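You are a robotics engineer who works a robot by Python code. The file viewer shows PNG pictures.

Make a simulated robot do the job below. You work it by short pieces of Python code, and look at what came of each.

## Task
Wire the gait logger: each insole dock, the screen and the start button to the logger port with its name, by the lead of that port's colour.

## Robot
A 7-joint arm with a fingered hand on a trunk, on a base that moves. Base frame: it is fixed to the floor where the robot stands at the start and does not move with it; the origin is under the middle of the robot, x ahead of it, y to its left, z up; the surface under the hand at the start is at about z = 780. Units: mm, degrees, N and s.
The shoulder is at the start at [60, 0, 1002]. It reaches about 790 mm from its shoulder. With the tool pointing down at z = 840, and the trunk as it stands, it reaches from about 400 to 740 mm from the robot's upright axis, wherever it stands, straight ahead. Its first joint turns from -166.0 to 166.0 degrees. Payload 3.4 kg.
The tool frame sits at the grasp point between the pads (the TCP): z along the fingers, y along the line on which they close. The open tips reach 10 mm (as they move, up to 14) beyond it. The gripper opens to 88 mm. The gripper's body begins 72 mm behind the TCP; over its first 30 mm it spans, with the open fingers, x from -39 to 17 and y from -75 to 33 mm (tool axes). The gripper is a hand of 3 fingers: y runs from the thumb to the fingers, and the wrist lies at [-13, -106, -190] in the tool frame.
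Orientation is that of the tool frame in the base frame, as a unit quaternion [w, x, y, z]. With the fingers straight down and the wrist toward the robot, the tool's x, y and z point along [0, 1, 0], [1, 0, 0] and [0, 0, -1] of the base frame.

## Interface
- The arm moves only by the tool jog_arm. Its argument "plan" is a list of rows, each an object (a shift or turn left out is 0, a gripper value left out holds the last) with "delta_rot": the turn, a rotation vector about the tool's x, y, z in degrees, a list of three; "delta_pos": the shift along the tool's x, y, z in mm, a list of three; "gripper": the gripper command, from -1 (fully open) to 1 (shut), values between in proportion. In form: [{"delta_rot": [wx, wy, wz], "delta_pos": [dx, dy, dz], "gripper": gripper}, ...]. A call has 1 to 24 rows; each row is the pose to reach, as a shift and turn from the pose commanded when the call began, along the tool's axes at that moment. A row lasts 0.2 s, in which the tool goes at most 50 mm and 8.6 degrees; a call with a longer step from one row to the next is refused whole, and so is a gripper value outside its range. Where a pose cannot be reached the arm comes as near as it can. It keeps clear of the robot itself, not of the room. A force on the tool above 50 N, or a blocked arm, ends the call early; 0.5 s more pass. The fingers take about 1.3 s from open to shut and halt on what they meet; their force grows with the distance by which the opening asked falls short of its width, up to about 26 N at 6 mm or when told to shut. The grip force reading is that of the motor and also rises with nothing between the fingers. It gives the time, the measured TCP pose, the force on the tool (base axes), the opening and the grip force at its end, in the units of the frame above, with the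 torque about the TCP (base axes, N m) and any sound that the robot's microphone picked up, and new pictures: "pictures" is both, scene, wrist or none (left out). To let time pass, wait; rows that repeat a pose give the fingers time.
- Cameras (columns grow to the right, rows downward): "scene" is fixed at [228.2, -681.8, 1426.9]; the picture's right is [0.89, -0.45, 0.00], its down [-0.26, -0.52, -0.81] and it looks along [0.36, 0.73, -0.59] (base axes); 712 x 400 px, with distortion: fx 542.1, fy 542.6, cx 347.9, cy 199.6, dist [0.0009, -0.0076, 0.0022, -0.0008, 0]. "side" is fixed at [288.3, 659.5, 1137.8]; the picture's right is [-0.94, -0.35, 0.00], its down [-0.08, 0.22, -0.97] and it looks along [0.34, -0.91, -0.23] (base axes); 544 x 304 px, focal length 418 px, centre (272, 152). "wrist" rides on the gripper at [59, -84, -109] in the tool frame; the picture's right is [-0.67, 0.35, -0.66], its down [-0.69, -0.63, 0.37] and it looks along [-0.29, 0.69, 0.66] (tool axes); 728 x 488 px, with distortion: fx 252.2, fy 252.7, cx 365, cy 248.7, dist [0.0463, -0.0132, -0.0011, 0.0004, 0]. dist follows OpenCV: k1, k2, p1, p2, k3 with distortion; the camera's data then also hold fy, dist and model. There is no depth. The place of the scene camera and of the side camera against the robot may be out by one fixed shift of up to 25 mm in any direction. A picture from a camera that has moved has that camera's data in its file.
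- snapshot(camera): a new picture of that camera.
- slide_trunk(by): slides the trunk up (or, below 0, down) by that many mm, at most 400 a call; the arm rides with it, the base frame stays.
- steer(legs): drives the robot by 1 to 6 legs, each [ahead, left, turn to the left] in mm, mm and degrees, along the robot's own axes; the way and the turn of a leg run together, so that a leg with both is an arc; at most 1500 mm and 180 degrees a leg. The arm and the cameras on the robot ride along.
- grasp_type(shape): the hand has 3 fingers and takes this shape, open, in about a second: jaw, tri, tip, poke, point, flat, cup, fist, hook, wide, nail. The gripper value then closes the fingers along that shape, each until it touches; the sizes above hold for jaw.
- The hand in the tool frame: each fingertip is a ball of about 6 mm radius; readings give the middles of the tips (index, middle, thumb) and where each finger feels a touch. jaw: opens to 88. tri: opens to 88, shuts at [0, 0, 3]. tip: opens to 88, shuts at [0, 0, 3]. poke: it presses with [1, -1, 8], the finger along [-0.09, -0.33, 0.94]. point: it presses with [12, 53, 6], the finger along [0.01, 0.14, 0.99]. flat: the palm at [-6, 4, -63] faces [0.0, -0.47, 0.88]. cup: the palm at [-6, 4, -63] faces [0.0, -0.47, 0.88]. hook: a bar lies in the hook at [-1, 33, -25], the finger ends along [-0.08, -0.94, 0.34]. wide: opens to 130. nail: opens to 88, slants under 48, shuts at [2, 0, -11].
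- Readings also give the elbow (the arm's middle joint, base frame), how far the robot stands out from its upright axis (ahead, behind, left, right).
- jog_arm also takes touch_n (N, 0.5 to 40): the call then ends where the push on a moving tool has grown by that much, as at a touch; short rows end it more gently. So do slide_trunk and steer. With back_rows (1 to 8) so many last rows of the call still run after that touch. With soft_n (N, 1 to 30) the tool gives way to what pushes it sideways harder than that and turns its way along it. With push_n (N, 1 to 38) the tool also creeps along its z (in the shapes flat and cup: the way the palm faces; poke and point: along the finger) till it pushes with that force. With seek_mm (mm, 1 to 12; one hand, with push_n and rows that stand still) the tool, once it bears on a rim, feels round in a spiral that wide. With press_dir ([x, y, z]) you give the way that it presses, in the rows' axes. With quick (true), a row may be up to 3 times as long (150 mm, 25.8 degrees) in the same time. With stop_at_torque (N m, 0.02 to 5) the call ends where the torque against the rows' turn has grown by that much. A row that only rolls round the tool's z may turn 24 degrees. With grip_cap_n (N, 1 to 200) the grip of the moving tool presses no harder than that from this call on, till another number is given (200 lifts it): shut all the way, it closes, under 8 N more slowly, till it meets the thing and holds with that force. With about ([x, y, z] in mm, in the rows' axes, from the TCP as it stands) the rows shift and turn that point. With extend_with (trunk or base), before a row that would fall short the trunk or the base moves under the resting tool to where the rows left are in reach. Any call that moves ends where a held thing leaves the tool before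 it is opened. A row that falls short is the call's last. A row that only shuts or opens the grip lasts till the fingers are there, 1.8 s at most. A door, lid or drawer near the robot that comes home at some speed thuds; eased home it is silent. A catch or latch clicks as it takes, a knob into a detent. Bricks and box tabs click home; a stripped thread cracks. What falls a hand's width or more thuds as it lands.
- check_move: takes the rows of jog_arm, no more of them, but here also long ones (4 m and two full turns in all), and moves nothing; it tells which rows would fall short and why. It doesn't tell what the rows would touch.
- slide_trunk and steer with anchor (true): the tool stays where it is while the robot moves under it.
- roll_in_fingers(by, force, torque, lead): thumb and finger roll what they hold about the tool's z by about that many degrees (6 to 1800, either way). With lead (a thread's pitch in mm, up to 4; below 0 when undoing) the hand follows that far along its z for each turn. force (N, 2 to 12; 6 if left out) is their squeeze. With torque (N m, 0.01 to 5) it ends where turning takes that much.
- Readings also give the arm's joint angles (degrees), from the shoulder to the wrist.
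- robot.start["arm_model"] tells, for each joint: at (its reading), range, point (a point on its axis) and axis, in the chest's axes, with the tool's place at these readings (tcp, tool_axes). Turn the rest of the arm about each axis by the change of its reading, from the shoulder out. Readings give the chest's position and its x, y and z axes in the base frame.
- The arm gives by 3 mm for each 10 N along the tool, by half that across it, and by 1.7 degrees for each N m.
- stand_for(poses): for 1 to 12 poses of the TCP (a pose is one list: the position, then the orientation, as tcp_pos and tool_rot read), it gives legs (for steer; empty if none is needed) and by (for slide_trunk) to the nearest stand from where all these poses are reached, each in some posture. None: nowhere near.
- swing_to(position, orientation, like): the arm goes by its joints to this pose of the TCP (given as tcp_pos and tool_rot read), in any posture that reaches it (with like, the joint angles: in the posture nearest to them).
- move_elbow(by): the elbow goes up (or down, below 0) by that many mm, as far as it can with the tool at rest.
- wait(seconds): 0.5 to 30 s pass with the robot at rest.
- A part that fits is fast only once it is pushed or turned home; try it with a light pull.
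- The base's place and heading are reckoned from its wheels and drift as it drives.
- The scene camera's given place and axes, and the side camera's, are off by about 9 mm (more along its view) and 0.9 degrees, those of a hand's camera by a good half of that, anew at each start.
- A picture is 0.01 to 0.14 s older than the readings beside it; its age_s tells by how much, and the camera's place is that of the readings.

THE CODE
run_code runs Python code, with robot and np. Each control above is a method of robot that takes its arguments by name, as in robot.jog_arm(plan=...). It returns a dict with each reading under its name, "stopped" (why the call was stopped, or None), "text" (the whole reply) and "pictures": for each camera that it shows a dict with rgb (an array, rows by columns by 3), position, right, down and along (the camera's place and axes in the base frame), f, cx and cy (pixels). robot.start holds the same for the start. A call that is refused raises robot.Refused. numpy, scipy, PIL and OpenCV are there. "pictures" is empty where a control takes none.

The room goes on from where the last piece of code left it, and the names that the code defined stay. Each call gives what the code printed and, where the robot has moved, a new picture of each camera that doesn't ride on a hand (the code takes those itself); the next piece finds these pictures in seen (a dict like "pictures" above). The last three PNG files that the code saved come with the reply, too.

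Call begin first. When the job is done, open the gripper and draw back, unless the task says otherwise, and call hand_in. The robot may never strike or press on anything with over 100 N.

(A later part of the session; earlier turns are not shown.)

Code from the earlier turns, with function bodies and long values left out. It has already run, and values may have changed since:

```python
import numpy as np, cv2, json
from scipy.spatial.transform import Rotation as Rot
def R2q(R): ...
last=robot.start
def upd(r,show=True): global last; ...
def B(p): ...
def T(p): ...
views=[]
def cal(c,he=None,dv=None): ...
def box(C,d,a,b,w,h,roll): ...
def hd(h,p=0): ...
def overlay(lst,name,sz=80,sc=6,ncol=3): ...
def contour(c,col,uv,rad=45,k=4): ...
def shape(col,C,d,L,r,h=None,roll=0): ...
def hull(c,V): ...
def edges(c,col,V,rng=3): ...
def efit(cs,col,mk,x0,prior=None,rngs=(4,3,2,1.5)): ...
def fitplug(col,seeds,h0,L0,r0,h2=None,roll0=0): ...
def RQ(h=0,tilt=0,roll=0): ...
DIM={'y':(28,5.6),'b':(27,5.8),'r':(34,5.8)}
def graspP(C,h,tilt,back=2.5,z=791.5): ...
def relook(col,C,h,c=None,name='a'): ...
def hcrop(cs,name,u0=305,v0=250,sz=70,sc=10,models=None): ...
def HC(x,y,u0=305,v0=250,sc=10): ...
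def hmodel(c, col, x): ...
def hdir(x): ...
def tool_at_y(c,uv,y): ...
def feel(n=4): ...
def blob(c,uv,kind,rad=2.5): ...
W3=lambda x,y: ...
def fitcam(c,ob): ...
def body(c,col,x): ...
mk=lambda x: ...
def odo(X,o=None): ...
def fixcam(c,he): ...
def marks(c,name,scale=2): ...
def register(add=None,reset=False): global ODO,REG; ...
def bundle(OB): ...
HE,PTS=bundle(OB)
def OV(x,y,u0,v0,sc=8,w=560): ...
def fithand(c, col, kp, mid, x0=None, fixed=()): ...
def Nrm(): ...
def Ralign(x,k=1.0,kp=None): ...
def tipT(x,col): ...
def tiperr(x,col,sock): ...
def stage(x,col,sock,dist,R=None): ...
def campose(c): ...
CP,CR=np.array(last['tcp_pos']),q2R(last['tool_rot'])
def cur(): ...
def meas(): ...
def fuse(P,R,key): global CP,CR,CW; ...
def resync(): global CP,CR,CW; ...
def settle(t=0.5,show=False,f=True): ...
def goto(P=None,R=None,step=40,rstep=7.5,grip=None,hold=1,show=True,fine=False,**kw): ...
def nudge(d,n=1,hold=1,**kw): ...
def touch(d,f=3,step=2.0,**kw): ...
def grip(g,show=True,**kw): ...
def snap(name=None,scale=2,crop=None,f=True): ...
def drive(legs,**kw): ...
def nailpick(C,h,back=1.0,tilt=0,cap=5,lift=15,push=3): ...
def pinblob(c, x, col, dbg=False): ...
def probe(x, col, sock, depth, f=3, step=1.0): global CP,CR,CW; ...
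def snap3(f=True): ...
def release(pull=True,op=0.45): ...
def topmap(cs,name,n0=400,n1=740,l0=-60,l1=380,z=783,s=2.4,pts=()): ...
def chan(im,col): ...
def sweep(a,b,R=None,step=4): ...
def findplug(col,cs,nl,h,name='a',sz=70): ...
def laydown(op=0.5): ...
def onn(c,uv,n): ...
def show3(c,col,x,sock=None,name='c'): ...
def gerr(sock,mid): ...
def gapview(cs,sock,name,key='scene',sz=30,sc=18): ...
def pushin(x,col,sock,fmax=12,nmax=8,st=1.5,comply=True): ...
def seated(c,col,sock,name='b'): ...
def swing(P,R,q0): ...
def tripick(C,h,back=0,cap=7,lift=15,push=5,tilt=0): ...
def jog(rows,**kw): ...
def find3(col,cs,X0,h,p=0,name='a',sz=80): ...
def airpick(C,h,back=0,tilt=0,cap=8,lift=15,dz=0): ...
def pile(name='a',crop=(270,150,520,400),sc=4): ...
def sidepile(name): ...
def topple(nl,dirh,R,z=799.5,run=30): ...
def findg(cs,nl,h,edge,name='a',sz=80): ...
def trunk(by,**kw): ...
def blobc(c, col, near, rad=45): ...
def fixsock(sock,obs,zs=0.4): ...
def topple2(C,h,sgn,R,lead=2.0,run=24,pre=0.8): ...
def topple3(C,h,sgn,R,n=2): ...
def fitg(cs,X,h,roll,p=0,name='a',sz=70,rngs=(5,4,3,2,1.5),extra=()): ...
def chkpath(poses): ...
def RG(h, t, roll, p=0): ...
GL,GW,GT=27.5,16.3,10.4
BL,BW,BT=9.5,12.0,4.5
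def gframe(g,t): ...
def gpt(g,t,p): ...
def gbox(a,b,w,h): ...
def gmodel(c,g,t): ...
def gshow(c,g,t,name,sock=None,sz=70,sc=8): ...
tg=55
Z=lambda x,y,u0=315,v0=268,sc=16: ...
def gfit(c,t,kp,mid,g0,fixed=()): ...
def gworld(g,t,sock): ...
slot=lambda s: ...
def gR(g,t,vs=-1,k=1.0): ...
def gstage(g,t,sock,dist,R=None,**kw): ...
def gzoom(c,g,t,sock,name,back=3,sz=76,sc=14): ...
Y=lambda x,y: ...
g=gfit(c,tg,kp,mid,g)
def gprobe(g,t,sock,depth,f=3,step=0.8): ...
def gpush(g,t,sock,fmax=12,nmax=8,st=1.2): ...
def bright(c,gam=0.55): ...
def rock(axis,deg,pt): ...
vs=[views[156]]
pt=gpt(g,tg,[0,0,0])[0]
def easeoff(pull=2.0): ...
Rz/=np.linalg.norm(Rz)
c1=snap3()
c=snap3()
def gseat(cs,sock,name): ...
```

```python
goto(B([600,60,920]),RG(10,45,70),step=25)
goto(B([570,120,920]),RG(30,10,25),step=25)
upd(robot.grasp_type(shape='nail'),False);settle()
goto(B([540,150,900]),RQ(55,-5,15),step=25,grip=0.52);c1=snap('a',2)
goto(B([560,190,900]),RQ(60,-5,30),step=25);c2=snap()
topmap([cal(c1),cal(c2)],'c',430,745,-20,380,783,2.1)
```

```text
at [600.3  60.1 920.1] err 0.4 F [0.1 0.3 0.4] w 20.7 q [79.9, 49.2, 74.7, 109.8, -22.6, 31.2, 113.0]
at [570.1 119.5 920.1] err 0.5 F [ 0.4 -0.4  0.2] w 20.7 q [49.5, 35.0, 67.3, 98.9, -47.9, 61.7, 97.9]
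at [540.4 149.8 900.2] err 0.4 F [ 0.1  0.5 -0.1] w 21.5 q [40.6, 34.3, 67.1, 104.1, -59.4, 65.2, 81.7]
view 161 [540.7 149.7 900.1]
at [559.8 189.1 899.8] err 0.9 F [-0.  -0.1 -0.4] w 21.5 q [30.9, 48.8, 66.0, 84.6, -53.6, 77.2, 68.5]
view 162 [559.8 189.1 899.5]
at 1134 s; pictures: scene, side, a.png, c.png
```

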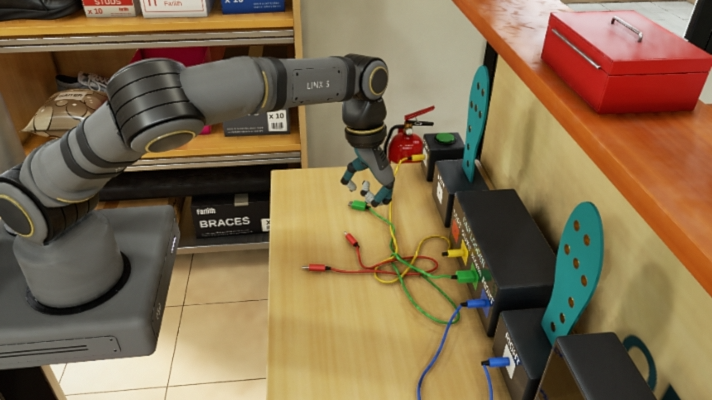

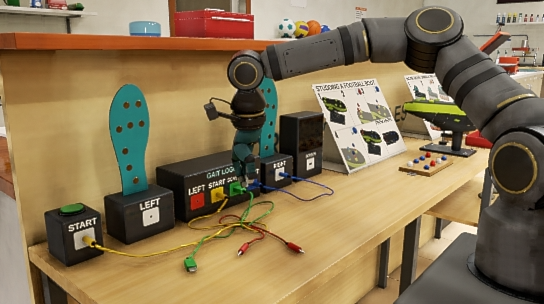

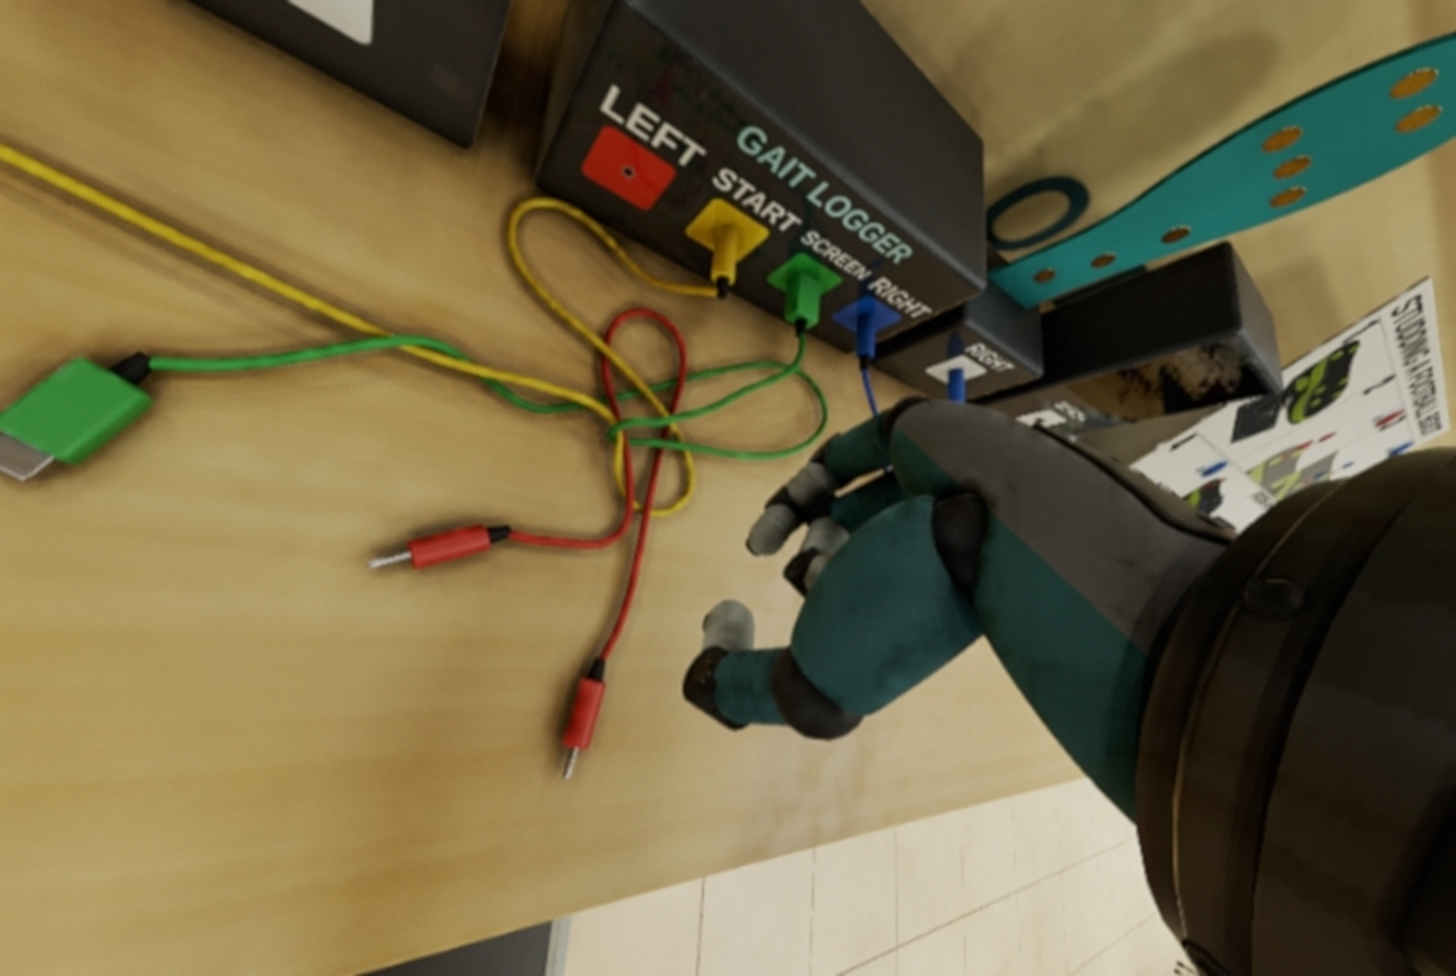

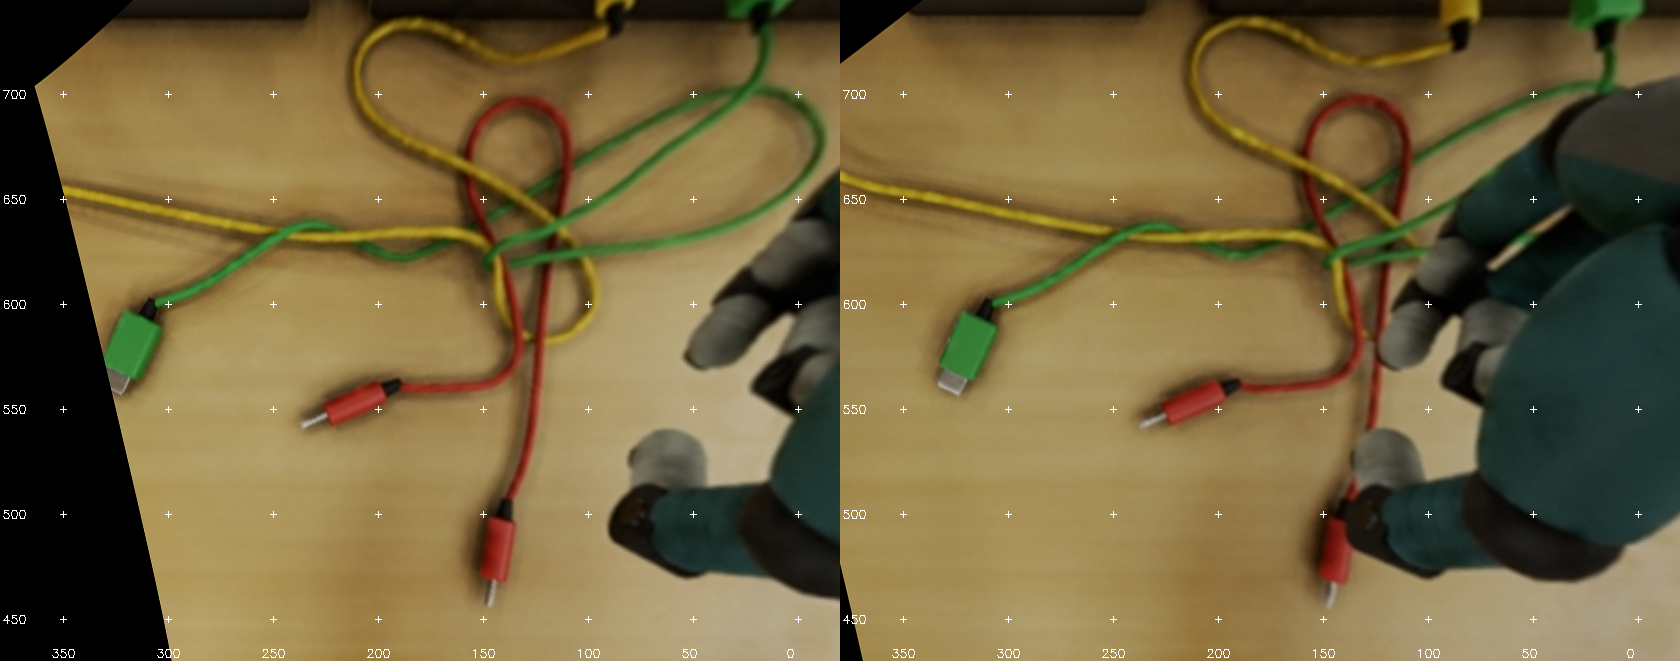

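```python
goto(B([500,90,930]),RQ(60,0,10),step=30)
drive([[68,165,0]])
swing(B([570,250,915]),RQ(75,0),[0,0,0,125,-30,20,50])
goto(B([600,215,870]),RQ(50,5),step=25);c1=snap();marks(c1,'a')
goto(B([565,185,850]),RQ(85,8),step=25);c2=snap();marks(c2,'b')
for cc in (c1,c2): print(blobc(cc,'r',B([552,210,786]),25))
```

```text
at [500.9  90.6 930.1] err 1.1 F [ 0.2  0.  -0.1] w 21.5 q [80.6, 22.2, 93.7, 120.9, -53.9, 50.9, 71.8]
None [208.4, 193.7, -20.5] [ 124.1  255.1 1008.1] [498.0, 276.0, 269.0, 281.0]
like [ -0.9  -4.2   0.8 132.5 -33.2  18.8  45.6] 0.0
None [4.4, -4.3, 6.0, 132.6, -31.9, 18.6, 44.5]
at [599.5 215.1 870.9] err 1.0 F [-0.2  0.3 -0.1] w 21.5 q [4.8, 9.3, 6.0, 127.0, -62.7, 24.1, 97.2]
view 163 [599.1 215.6 870.8]
{'L1': [467.0, 17.0], 'LEFT': [428.0, 279.0], 'Lblu': [887.0, 422.0], 'Lgrn': [835.0, 406.0], 'Lred': [690.0, 362.0], 'Lyel': [771.0, 387.0], 'R1': [1016.0, 354.0], 'R2': [1061.0, 332.0], 'R3': [1115.0, 303.0], 'R4': [1187.0, 223.0], 'R5': [1197.0, 240.0], 'R6': [1196.0, 260.0], 'R8': [1283.0, 189.0], 'RIGHT': [962.0, 445.0], 'SCREEN': [1032.0, 466.0]}
at [565.6 184.2 849.9] err 1.0 F [0.3 0.3 0.1] w 21.5 q [85.8, 22.7, 68.7, 133.2, -32.9, 5.1, 14.6]
view 164 [565.8 184.2 849.3]
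{'L1': [731.0, 79.0], 'LEFT': [634.0, 228.0], 'Lblu': [1010.0, 543.0], 'Lgrn': [947.0, 492.0], 'Lred': [807.0, 375.0], 'Lyel': [880.0, 436.0], 'R1': [1210.0, 540.0], 'R2': [1280.0, 531.0], 'R3': [1366.0, 511.0], 'RIGHT': [1115.0, 629.0], 'START': [370.0, 3.0], 'SCREEN': [1234.0, 726.0]}
(array([553.7, 212.9, 786. ]), np.float64(115.65719707200421))
(array([552.1, 214.2, 786. ]), np.float64(114.80340271481691))
at 1146 s; pictures: scene, side, a.png, b.png
```

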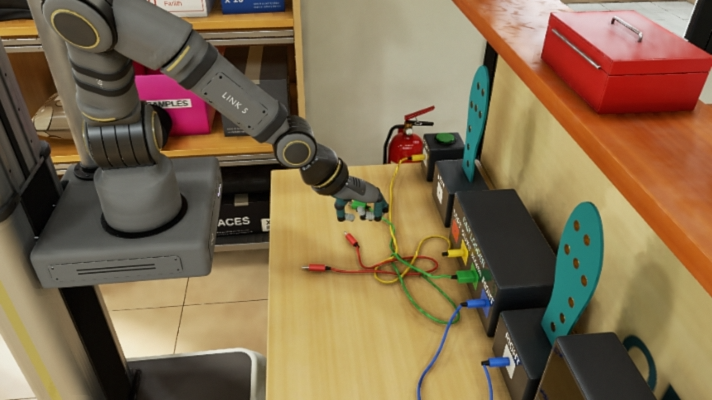

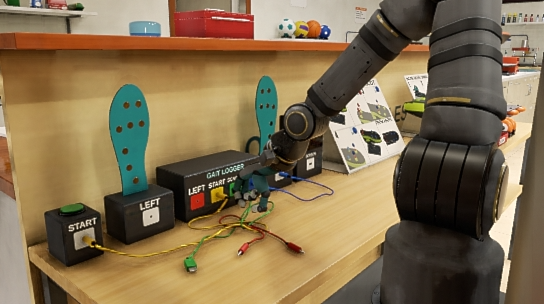

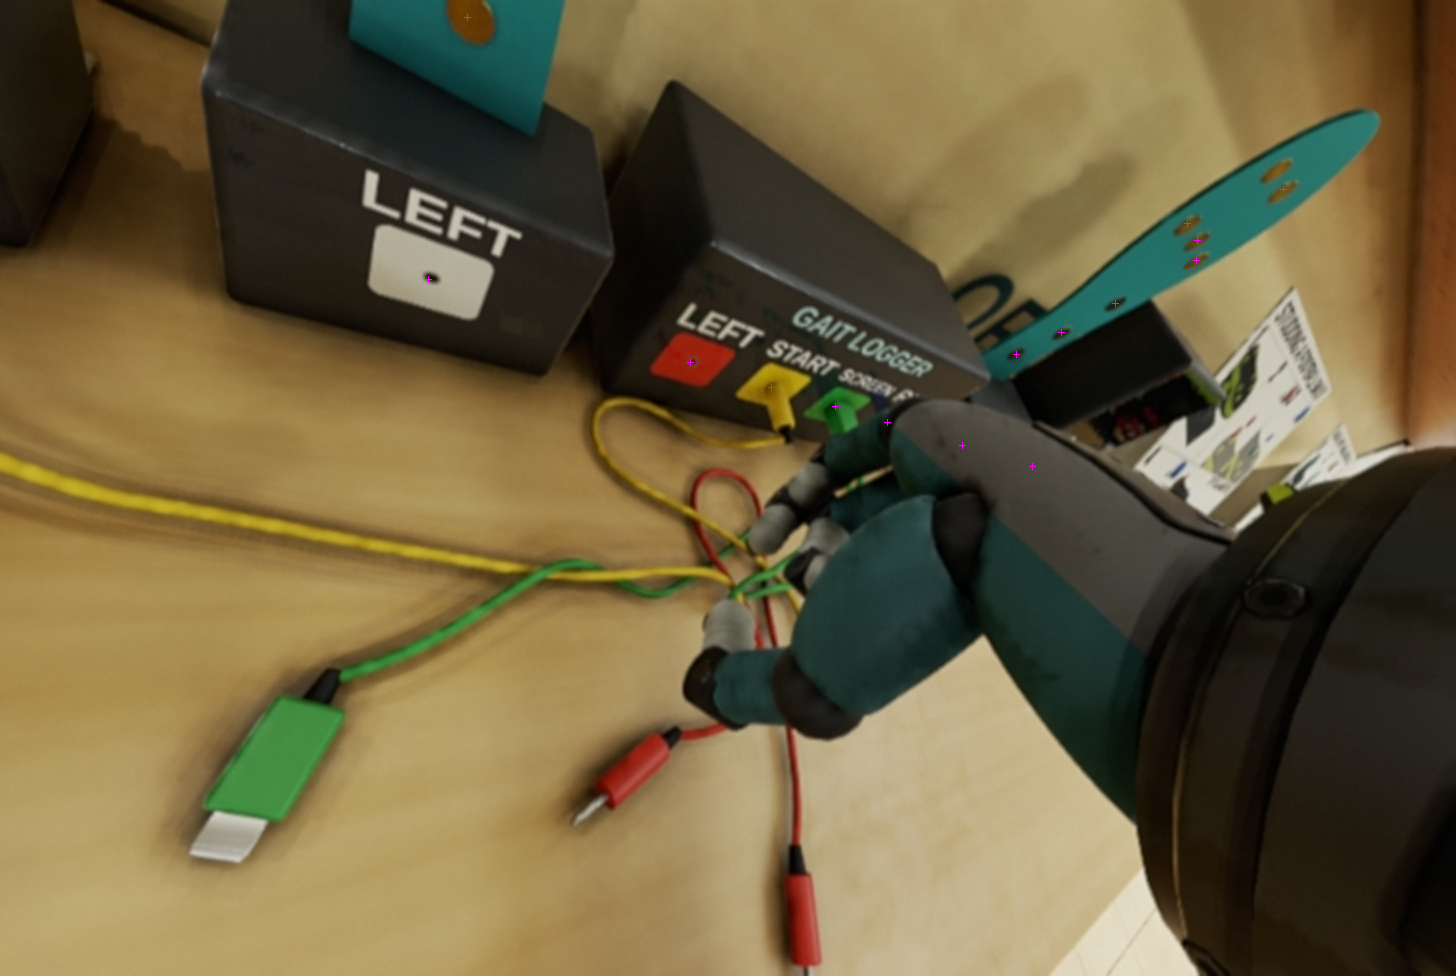

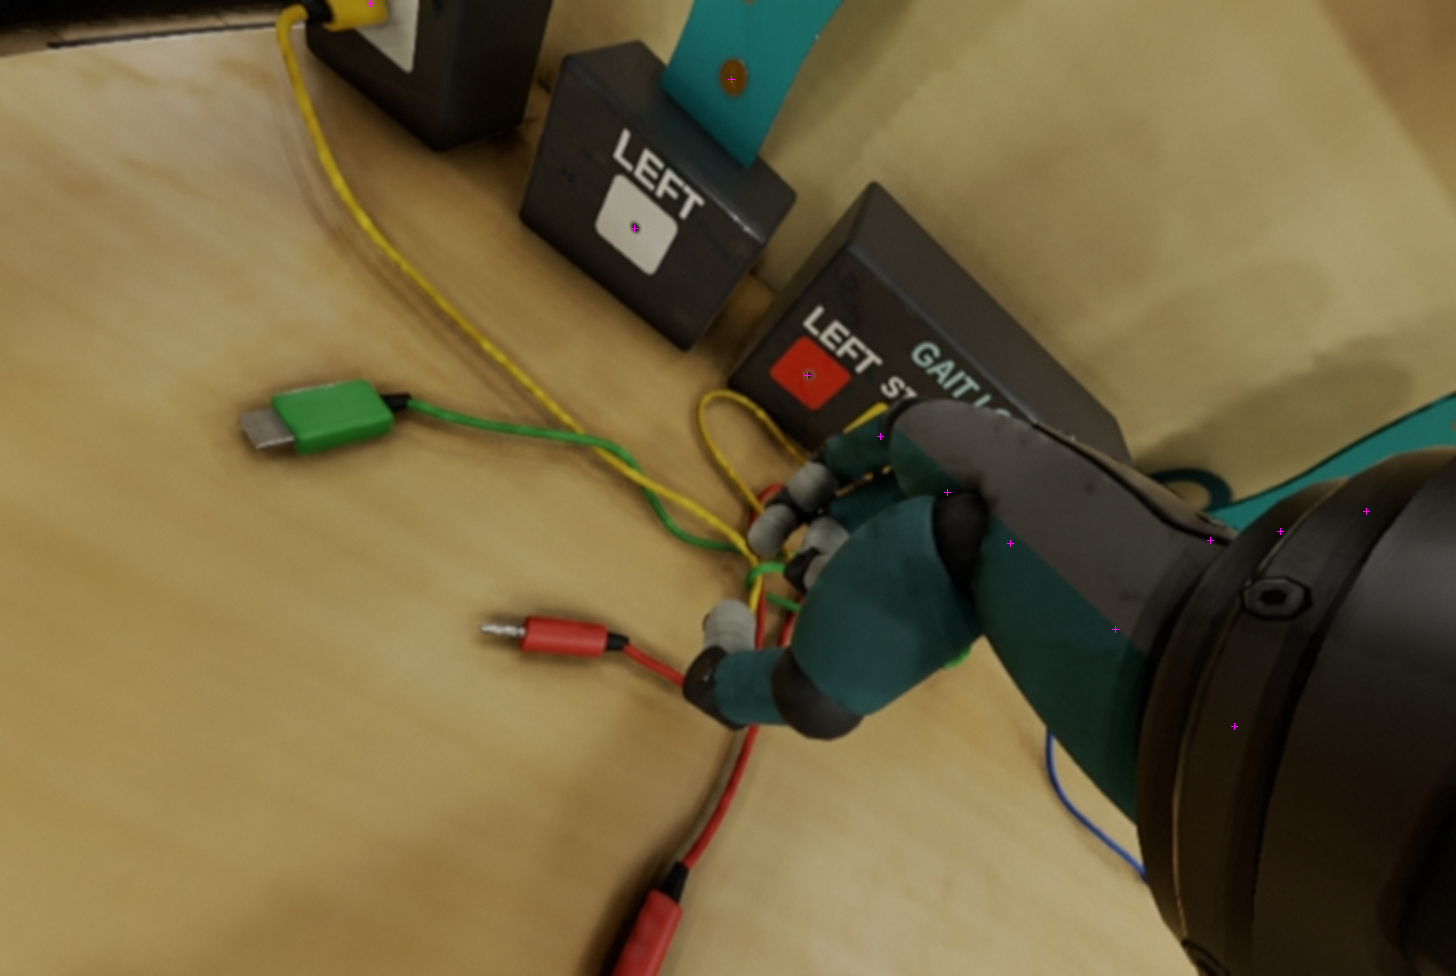

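```python
register((163,dict(LEFT=(431,277),Lred=(692,361),L1=(470,19))),True);register((164,dict(LEFT=(635,227),Lred=(809,375),L1=(733,77))))
goto(B([556,195,825]),RQ(112,12),step=20);c3=snap()
DIM['r']=(28,5.6)
C,h=findplug('r',[c2,c3],(552.5,214),115,'a')
nailpick(C,h,back=4,tilt=12,cap=5,lift=15)
grip(1,grip_cap_n=13)
feel(3)
c=snap('b',2)
```

```text
ODO [1.98, 1.96, 0.15] res [-0.1, 0.4, -0.1, 0.1, 0.3, -0.5]
ODO [2.23, 2.21, 0.21] res [-0.5, 0.2, -0.3, -0.1, -0.2, -0.9, 0.2, 1.0, -0.2, 0.5, 0.0, 1.4]
at [556.4 195.2 824.7] err 0.5 F [ 0.3 -0.  -0.2] w 21.5 q [92.4, 55.5, 75.6, 124.5, -42.7, 25.1, -14.4]
view 165 [556.8 195.3 824.7]
plug [553.3 211.1 786.2] 113.3 0.39
at [554.8 207.9 782.6] err 0.3 F [-0.2  0.1 -0.3] w 21.5 q [86.2, 57.1, 67.0, 125.2, -46.3, 18.2, -14.5]
touch [555.7 207.6 776.5] F [-0.9  0.7  1.8] stop stopped in row 10: the force on the tool changed by as much 
[555.1 209.2 774.4] [[1.7, 16.5, -11.1], [-6.9, -3.5, -38.4], [0.9, -17.8, -11.8]] [None, None, [-2.0, -12.7, -5.1]]
[556.  209.1 774.4] [[2.4, 8.2, -10.1], [-6.9, -2.8, -42.4], [2.1, -12.1, -11.8]] [[1.9, 6.4, -8.4], None, [1.8, -7.3, -10.9]] 9.5
at [555.  208.1 788.4] err 1.7 F [-0.1 -0.1 -0.5] w 7.9 q [86.9, 56.7, 68.1, 125.3, -45.4, 19.1, -14.8]
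[[2.8, 7.4, -10.5], [-6.5, -2.8, -44.2], [2.1, -12.1, -11.8]] [[2.7, 4.0, -11.2], None, [1.1, -7.8, -11.5]]
grip 7.3 5.5 None
tips [[2.8, 7.4, -10.5], [-6.6, -3.1, -48.7], [2.6, -12.0, -12.3]] touch [[3.2, 4.0, -9.8], [nan, nan, nan], [3.1, -7.8, -11.4]] w 6.5 gf 5.7
view 166 [554.6 207.7 788.4]
at 1160 s; pictures: scene, side, a.png, b.png
```

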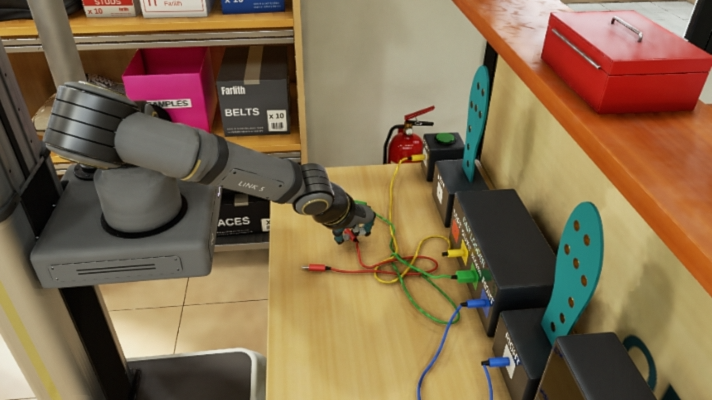

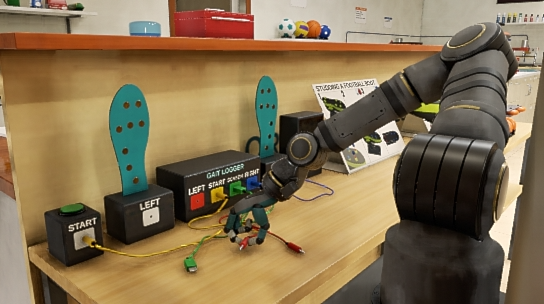

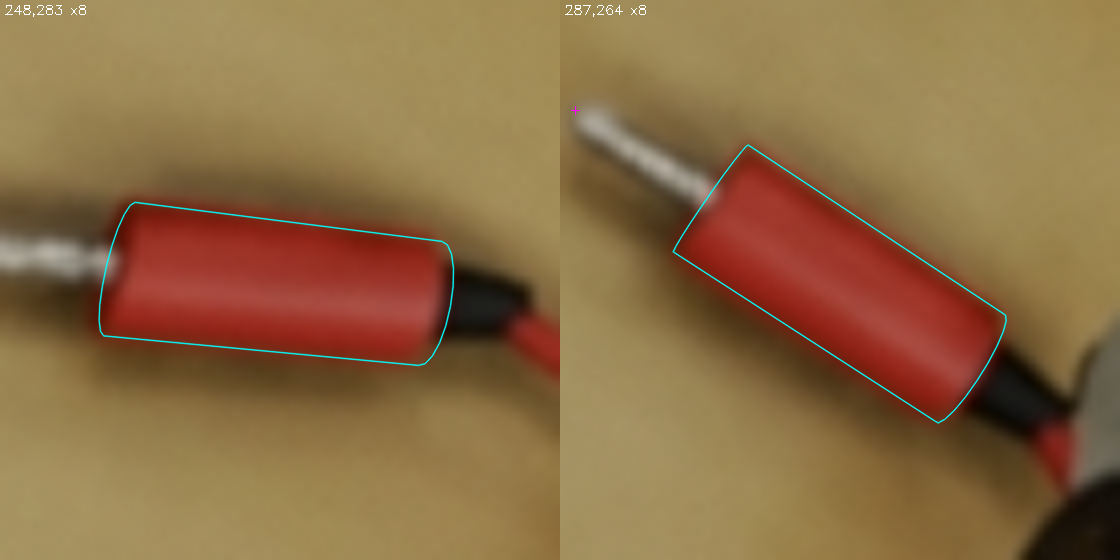

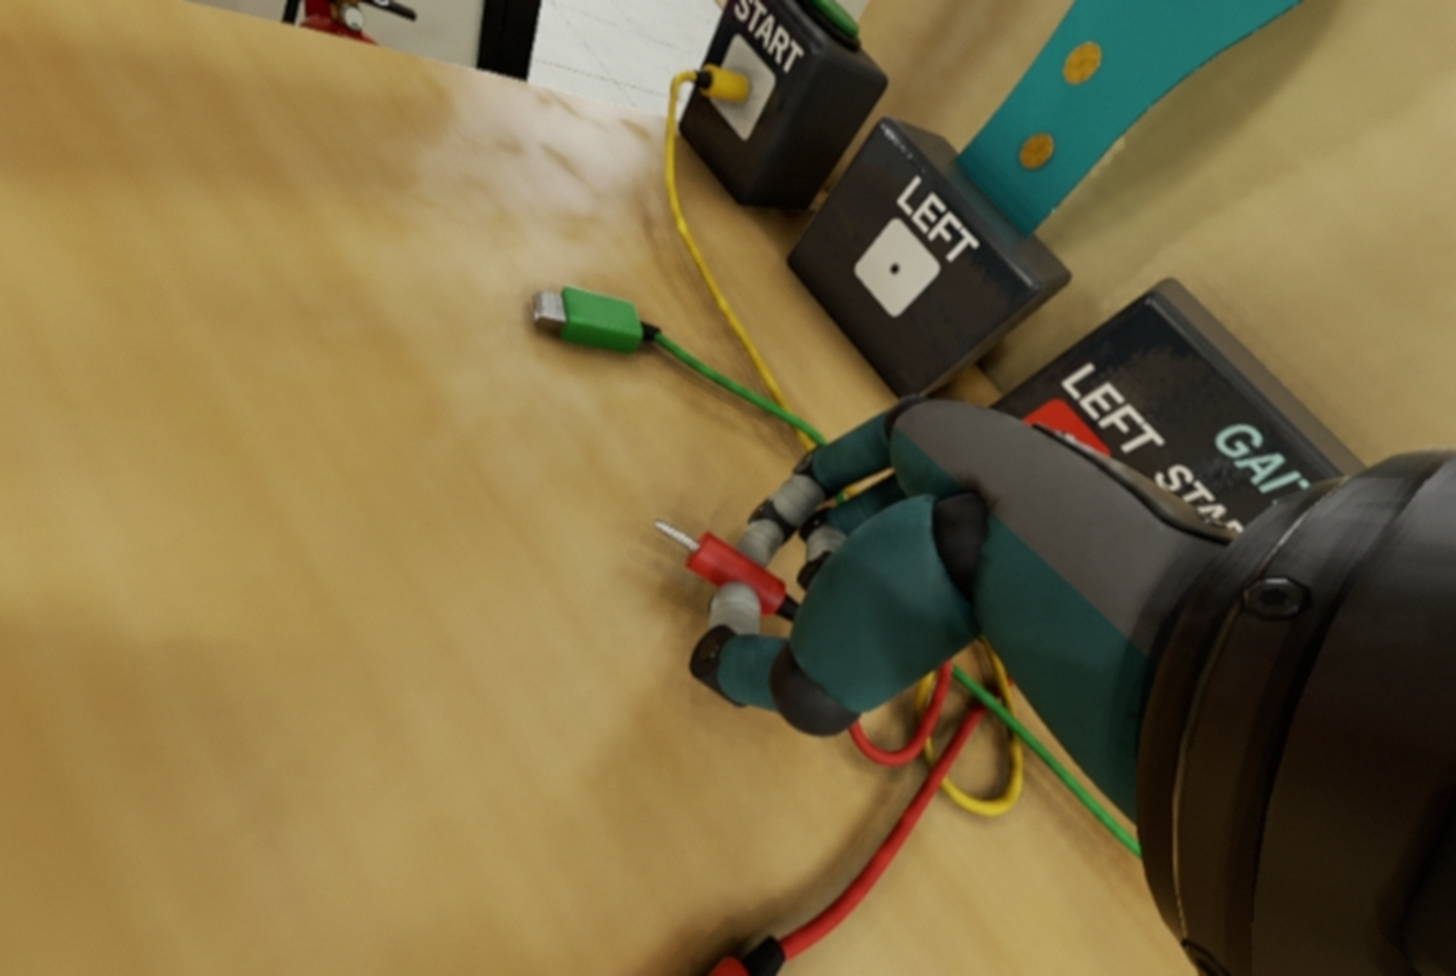

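```python
r=goto(B([530,240,815]),RQ(90,12),step=10,rstep=5,touch_n=2)
pile('a',(250,150,520,400),4)
if not r['stopped']: r=goto(B([530,320,830]),RQ(55,12),step=10,rstep=5,touch_n=2)
pile('b',(250,150,520,400),4);sidepile('c');print(last['fingertips'],last.get('touch'))
```

```text
at [530.  240.3 815.4] err 0.5 F [ 0.1 -0.2 -0.2] w 6.5 q [80.7, 21.3, 66.0, 143.7, -28.3, -5.7, 11.3]
SHORT a turn about the tool's z of: [0.0, 0.0]
trunk travel left (down, up): [-480.0, 110.0]
robot x, y, heading: [208.4, 193.7, -20.5]
stands out: [451.0, 276.0, 269.0, 281.0]
chest position: [206.2, 194.9, 1007.3]
chest axes: [[0.9369, -0.3497, 0.0004], [0.3497, 0.9369, -0.0004], [-0.0003, 0.0006, 1.0]]
STOP time_s: 1165.1
tcp_pos: [592.2, 61.6, 820.4]
tool_rot: [-0.05, 0.872, 0.478, 0.091]
ft_force: [-0.1, -0.4, 0.0]
torque: [0.01, 0.0, 0.01]
gripper_width: 6.5
finger_force: 6.0
shape: nail
fingertips: [[2.8, 7.4, -10.5], [-6.6, -3.1, -48.7], [2.6, -12.0, -12.3]]
touch: [[2.4, 4.4, -9.6], -, [2.5, -8.3, -11.0]]
joint angles: [51.6, 8.4, 47.3, 146.8, -1.0, -10.7, 10.3]
elbow: [304.4, 121.5, 1263.3]
out of reach, approached as far as the arm can: row 4 (row 4: joint 4 at its end (1 is at the shoulder); short by 10.0 mm and 4.0 degrees)
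joints allow a turn about the tool's z of: [0.0, 0.0]
trunk travel left (down, up): [-480.0, 110.0]
robot x, y, heading: [208.4, 193.7, -20.5]
stands out: [451.0, 276.0, 269.0, 281.0]
chest position: [206.2, 194.9, 1007.3]
chest axes: [[0.9369, -0.3497, 0.0004], [0.3497, 0.9369, -0.0004], [-0.0003, 0.0006, 1.0]]
[[2.8, 7.4, -10.5], [-6.6, -3.1, -48.7], [2.6, -12.0, -12.3]] [[2.4, 4.4, -9.6], None, [2.5, -8.3, -11.0]]
at 1165 s; pictures: scene, side, a.png, b.png, c.png
```

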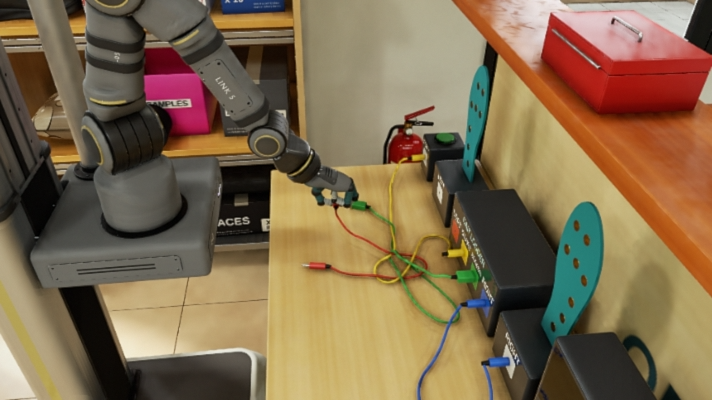

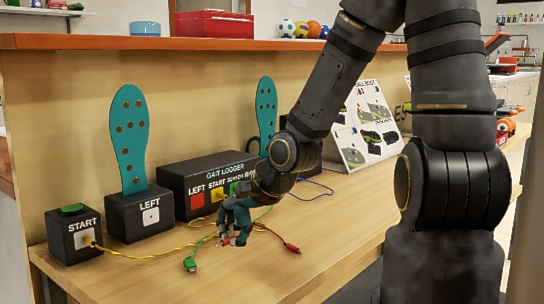

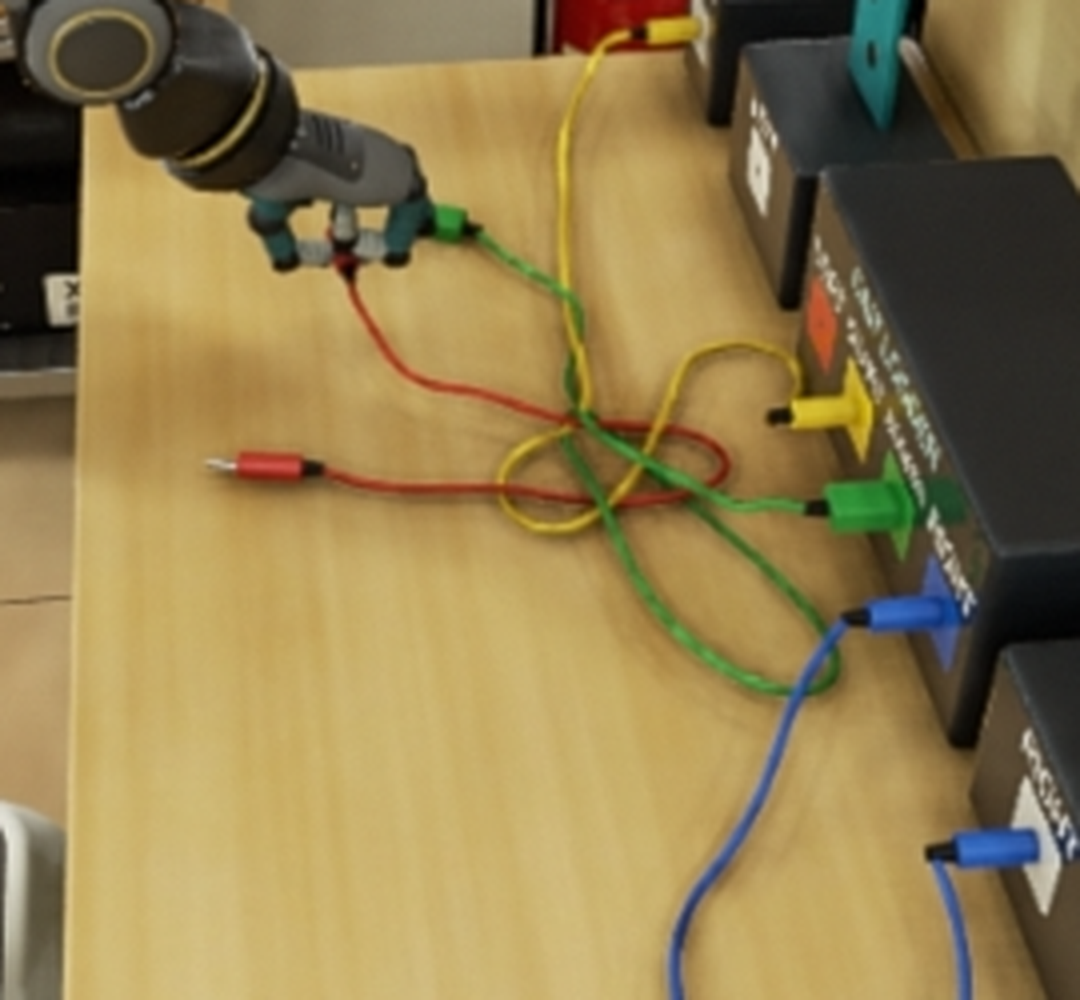

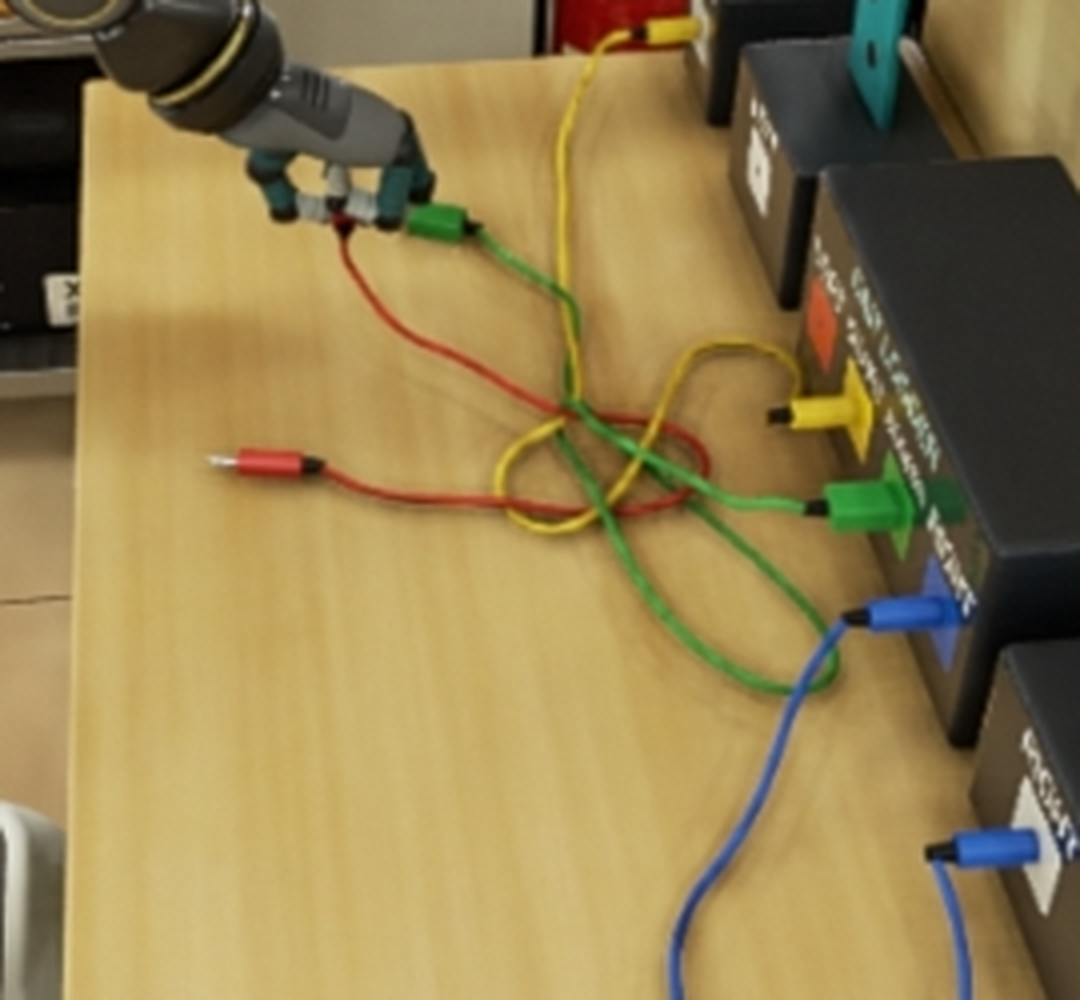

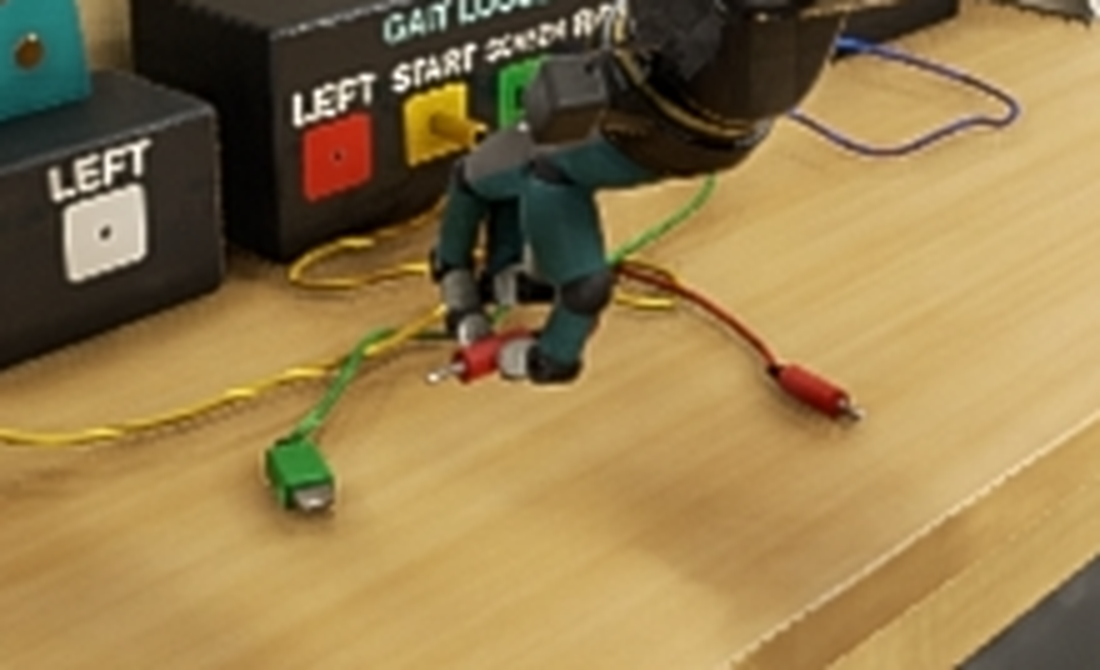

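```python
r=goto(B([575,290,830]),RQ(65,12),step=12,rstep=5,touch_n=2)
if not r['stopped']: r=goto(B([590,340,840]),RQ(45,12),step=10,rstep=5,touch_n=2)
if not r['stopped']: r=goto(B([620,300,830]),RQ(15,12),step=12,rstep=5,touch_n=2)
c1=snap()
if not r['stopped']: r=goto(B([655,289,815]),RQ(0,12),step=12,rstep=5,touch_n=2)
tp,ts=feel(4);c=snap3();mid=(ts[0]+ts[2])/2
x=np.array([18.8,-2.6,-6.5,-3.8,12.2])
show3(c,'r',x,'LEFT','c');overlay([(cal(v),[PTS['LEFT']],PTS['LEFT']) for v in (views[163],c1,c)],'b',35,16)
```

```text
at [576.  290.  830.8] err 1.2 F [ 0.4 -0.4  0.2] w 6.5 q [10.8, 10.6, 17.5, 137.5, 66.9, -13.8, -35.8]
at [589.4 339.3 838.7] err 1.6 F [ 0.6 -0.5 -0.1] w 6.5 q [-5.0, 16.5, 18.2, 127.6, 103.2, -35.2, -44.1]
at [620.3 299.9 830.1] err 0.3 F [ 0.2 -0.2  0.1] w 6.5 q [-5.7, 28.4, 16.3, 110.8, 118.2, -54.1, -37.0]
view 167 [620.2 299.8 830.1]
at [654.7 289.1 814.7] err 0.5 F [-0.2 -0.2 -0.1] w 6.5 q [-6.4, 40.4, 14.8, 94.1, 124.4, -64.0, -33.8]
tips [[2.8, 7.4, -10.5], [-6.6, -3.1, -48.7], [2.5, -11.8, -12.1]] touch [[3.3, 4.0, -10.0], [nan, nan, nan], [3.3, -8.0, -11.2]] w 6.5 gf 6.1
view 168 [654.5 289.  814.7]
at 1181 s; pictures: scene, side, c.png, b.png
```

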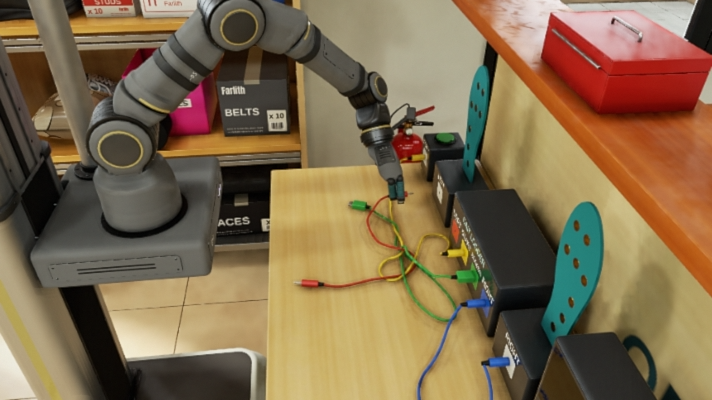

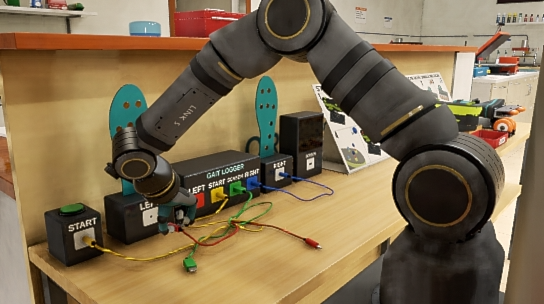

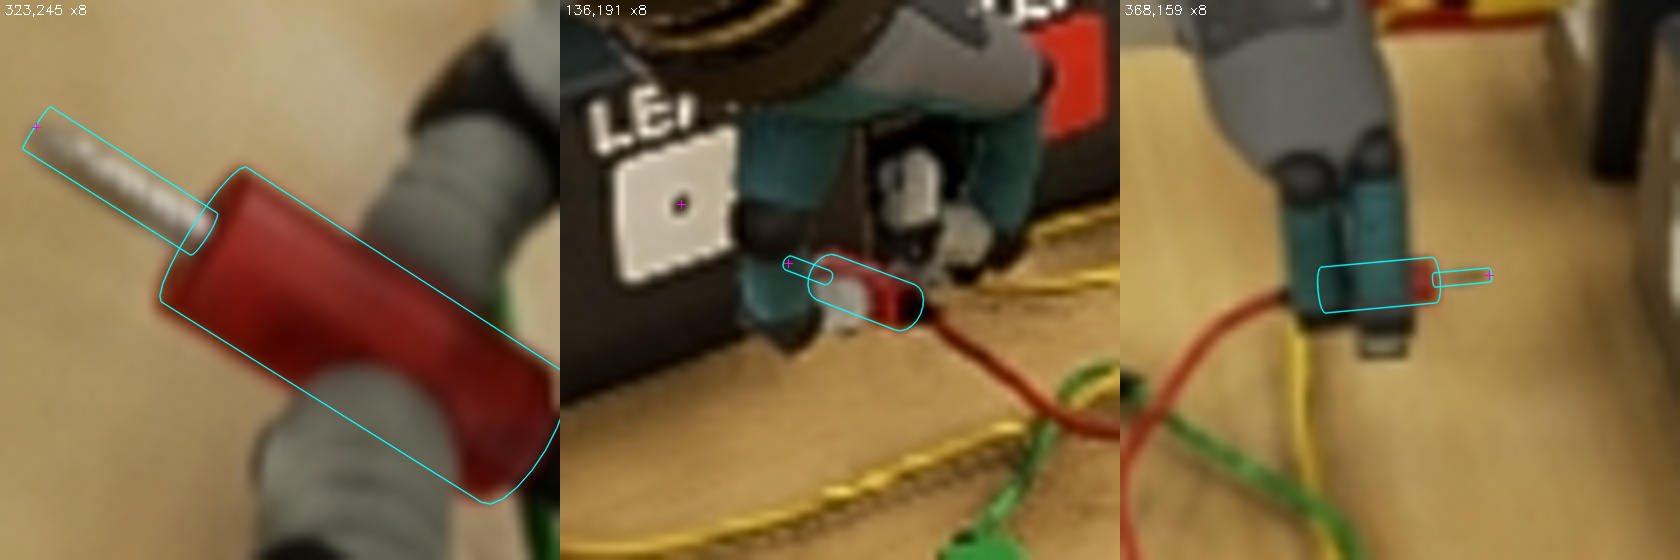

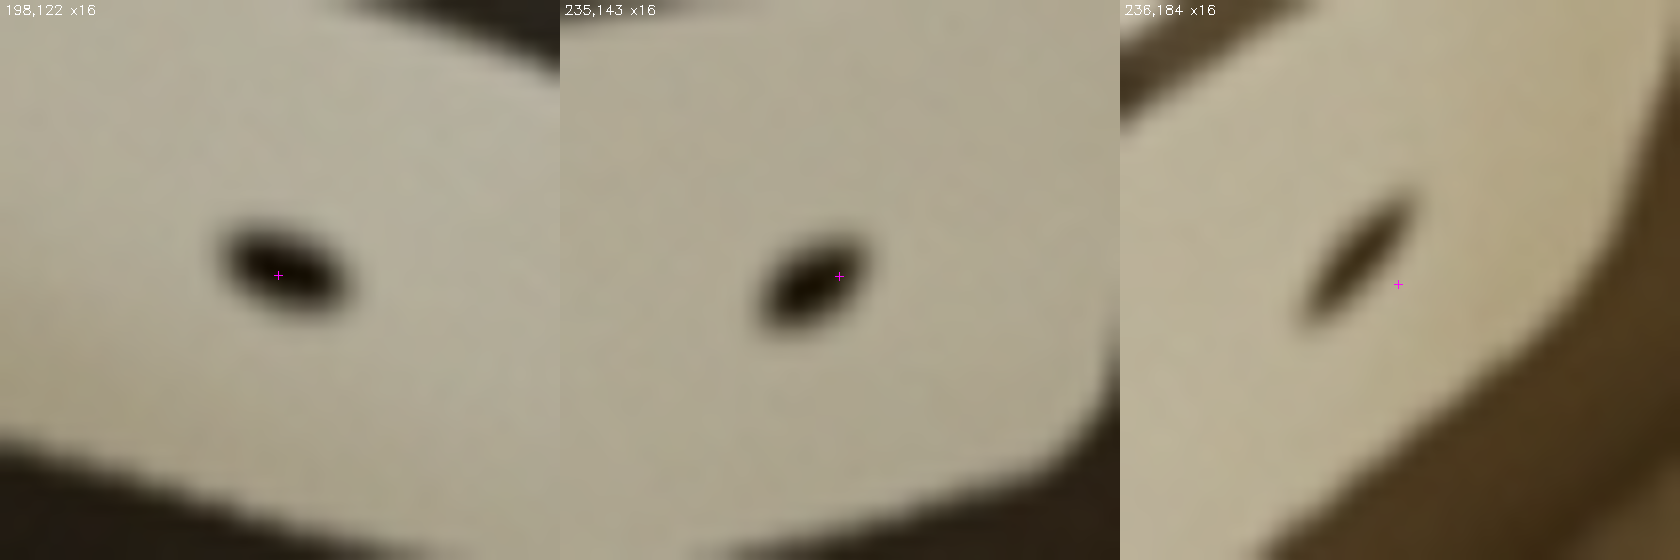

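```python
fixsock('LEFT',[(163,OV(286,273,198,122,16)),(167,OV(814,284,235,143,16)),(168,OV(1358,259,236,184,16))])
x=fithand(c,'r',[(14,OV(36,132,323,245),.4),(0,OV(199,236,323,245),.5),(-28,OV(520,437,323,245),.9)],mid,x,fixed=[('side',-28,OV(912,306,136,191))])
stage(x,'r','LEFT',12,Ralign(x,0.7,0.95))
tp,ts=feel(3);c=snap3();tiperr(x,'r','LEFT');print(last['joint angles'],T(last['mean force']))
show3(c,'r',x,'LEFT','c')
overlay([(bright(c[k]),[PTS['LEFT'],c['P']+c['R']@tipT(x,'r')],PTS['LEFT']-Nrm()*8) for k in('side','scene')],'a',36,20)
```

```text
LEFT [735.6 289.3 825.2] -> [737.  289.1 824.5] [-0.3 -0.4  0.4 -1.2  0.4  0.7]
pose [19.  -3.4 -7.2 -5.3 10.7] tip [32.7 -4.7 -4.6] res [-0.5 -0.2  1.   0.2 -0.1 -0.2 -1.5  0.1  0.1  0.6 -0.9  1.1]
tip-hole [-12.1   0.1  -0.1] axis yaw,pitch [ 1.5 -0.6]
tips [[2.8, 7.4, -10.5], [-6.6, -3.1, -48.7], [2.5, -11.8, -12.1]] touch [[2.8, 4.2, -10.1], [nan, nan, nan], [3.4, -8.1, -10.8]] w 6.5 gf 5.7
view 169 [693.  286.7 813.8]
tip-hole [-12.4   0.2  -0.4] axis yaw,pitch [ 1.5 -0.6]
[-6.0, 49.3, 15.1, 77.7, 127.4, -70.7, -40.1] [-0.1 -0.2 -0.3]
at 1185 s; pictures: scene, side, c.png, a.png
```

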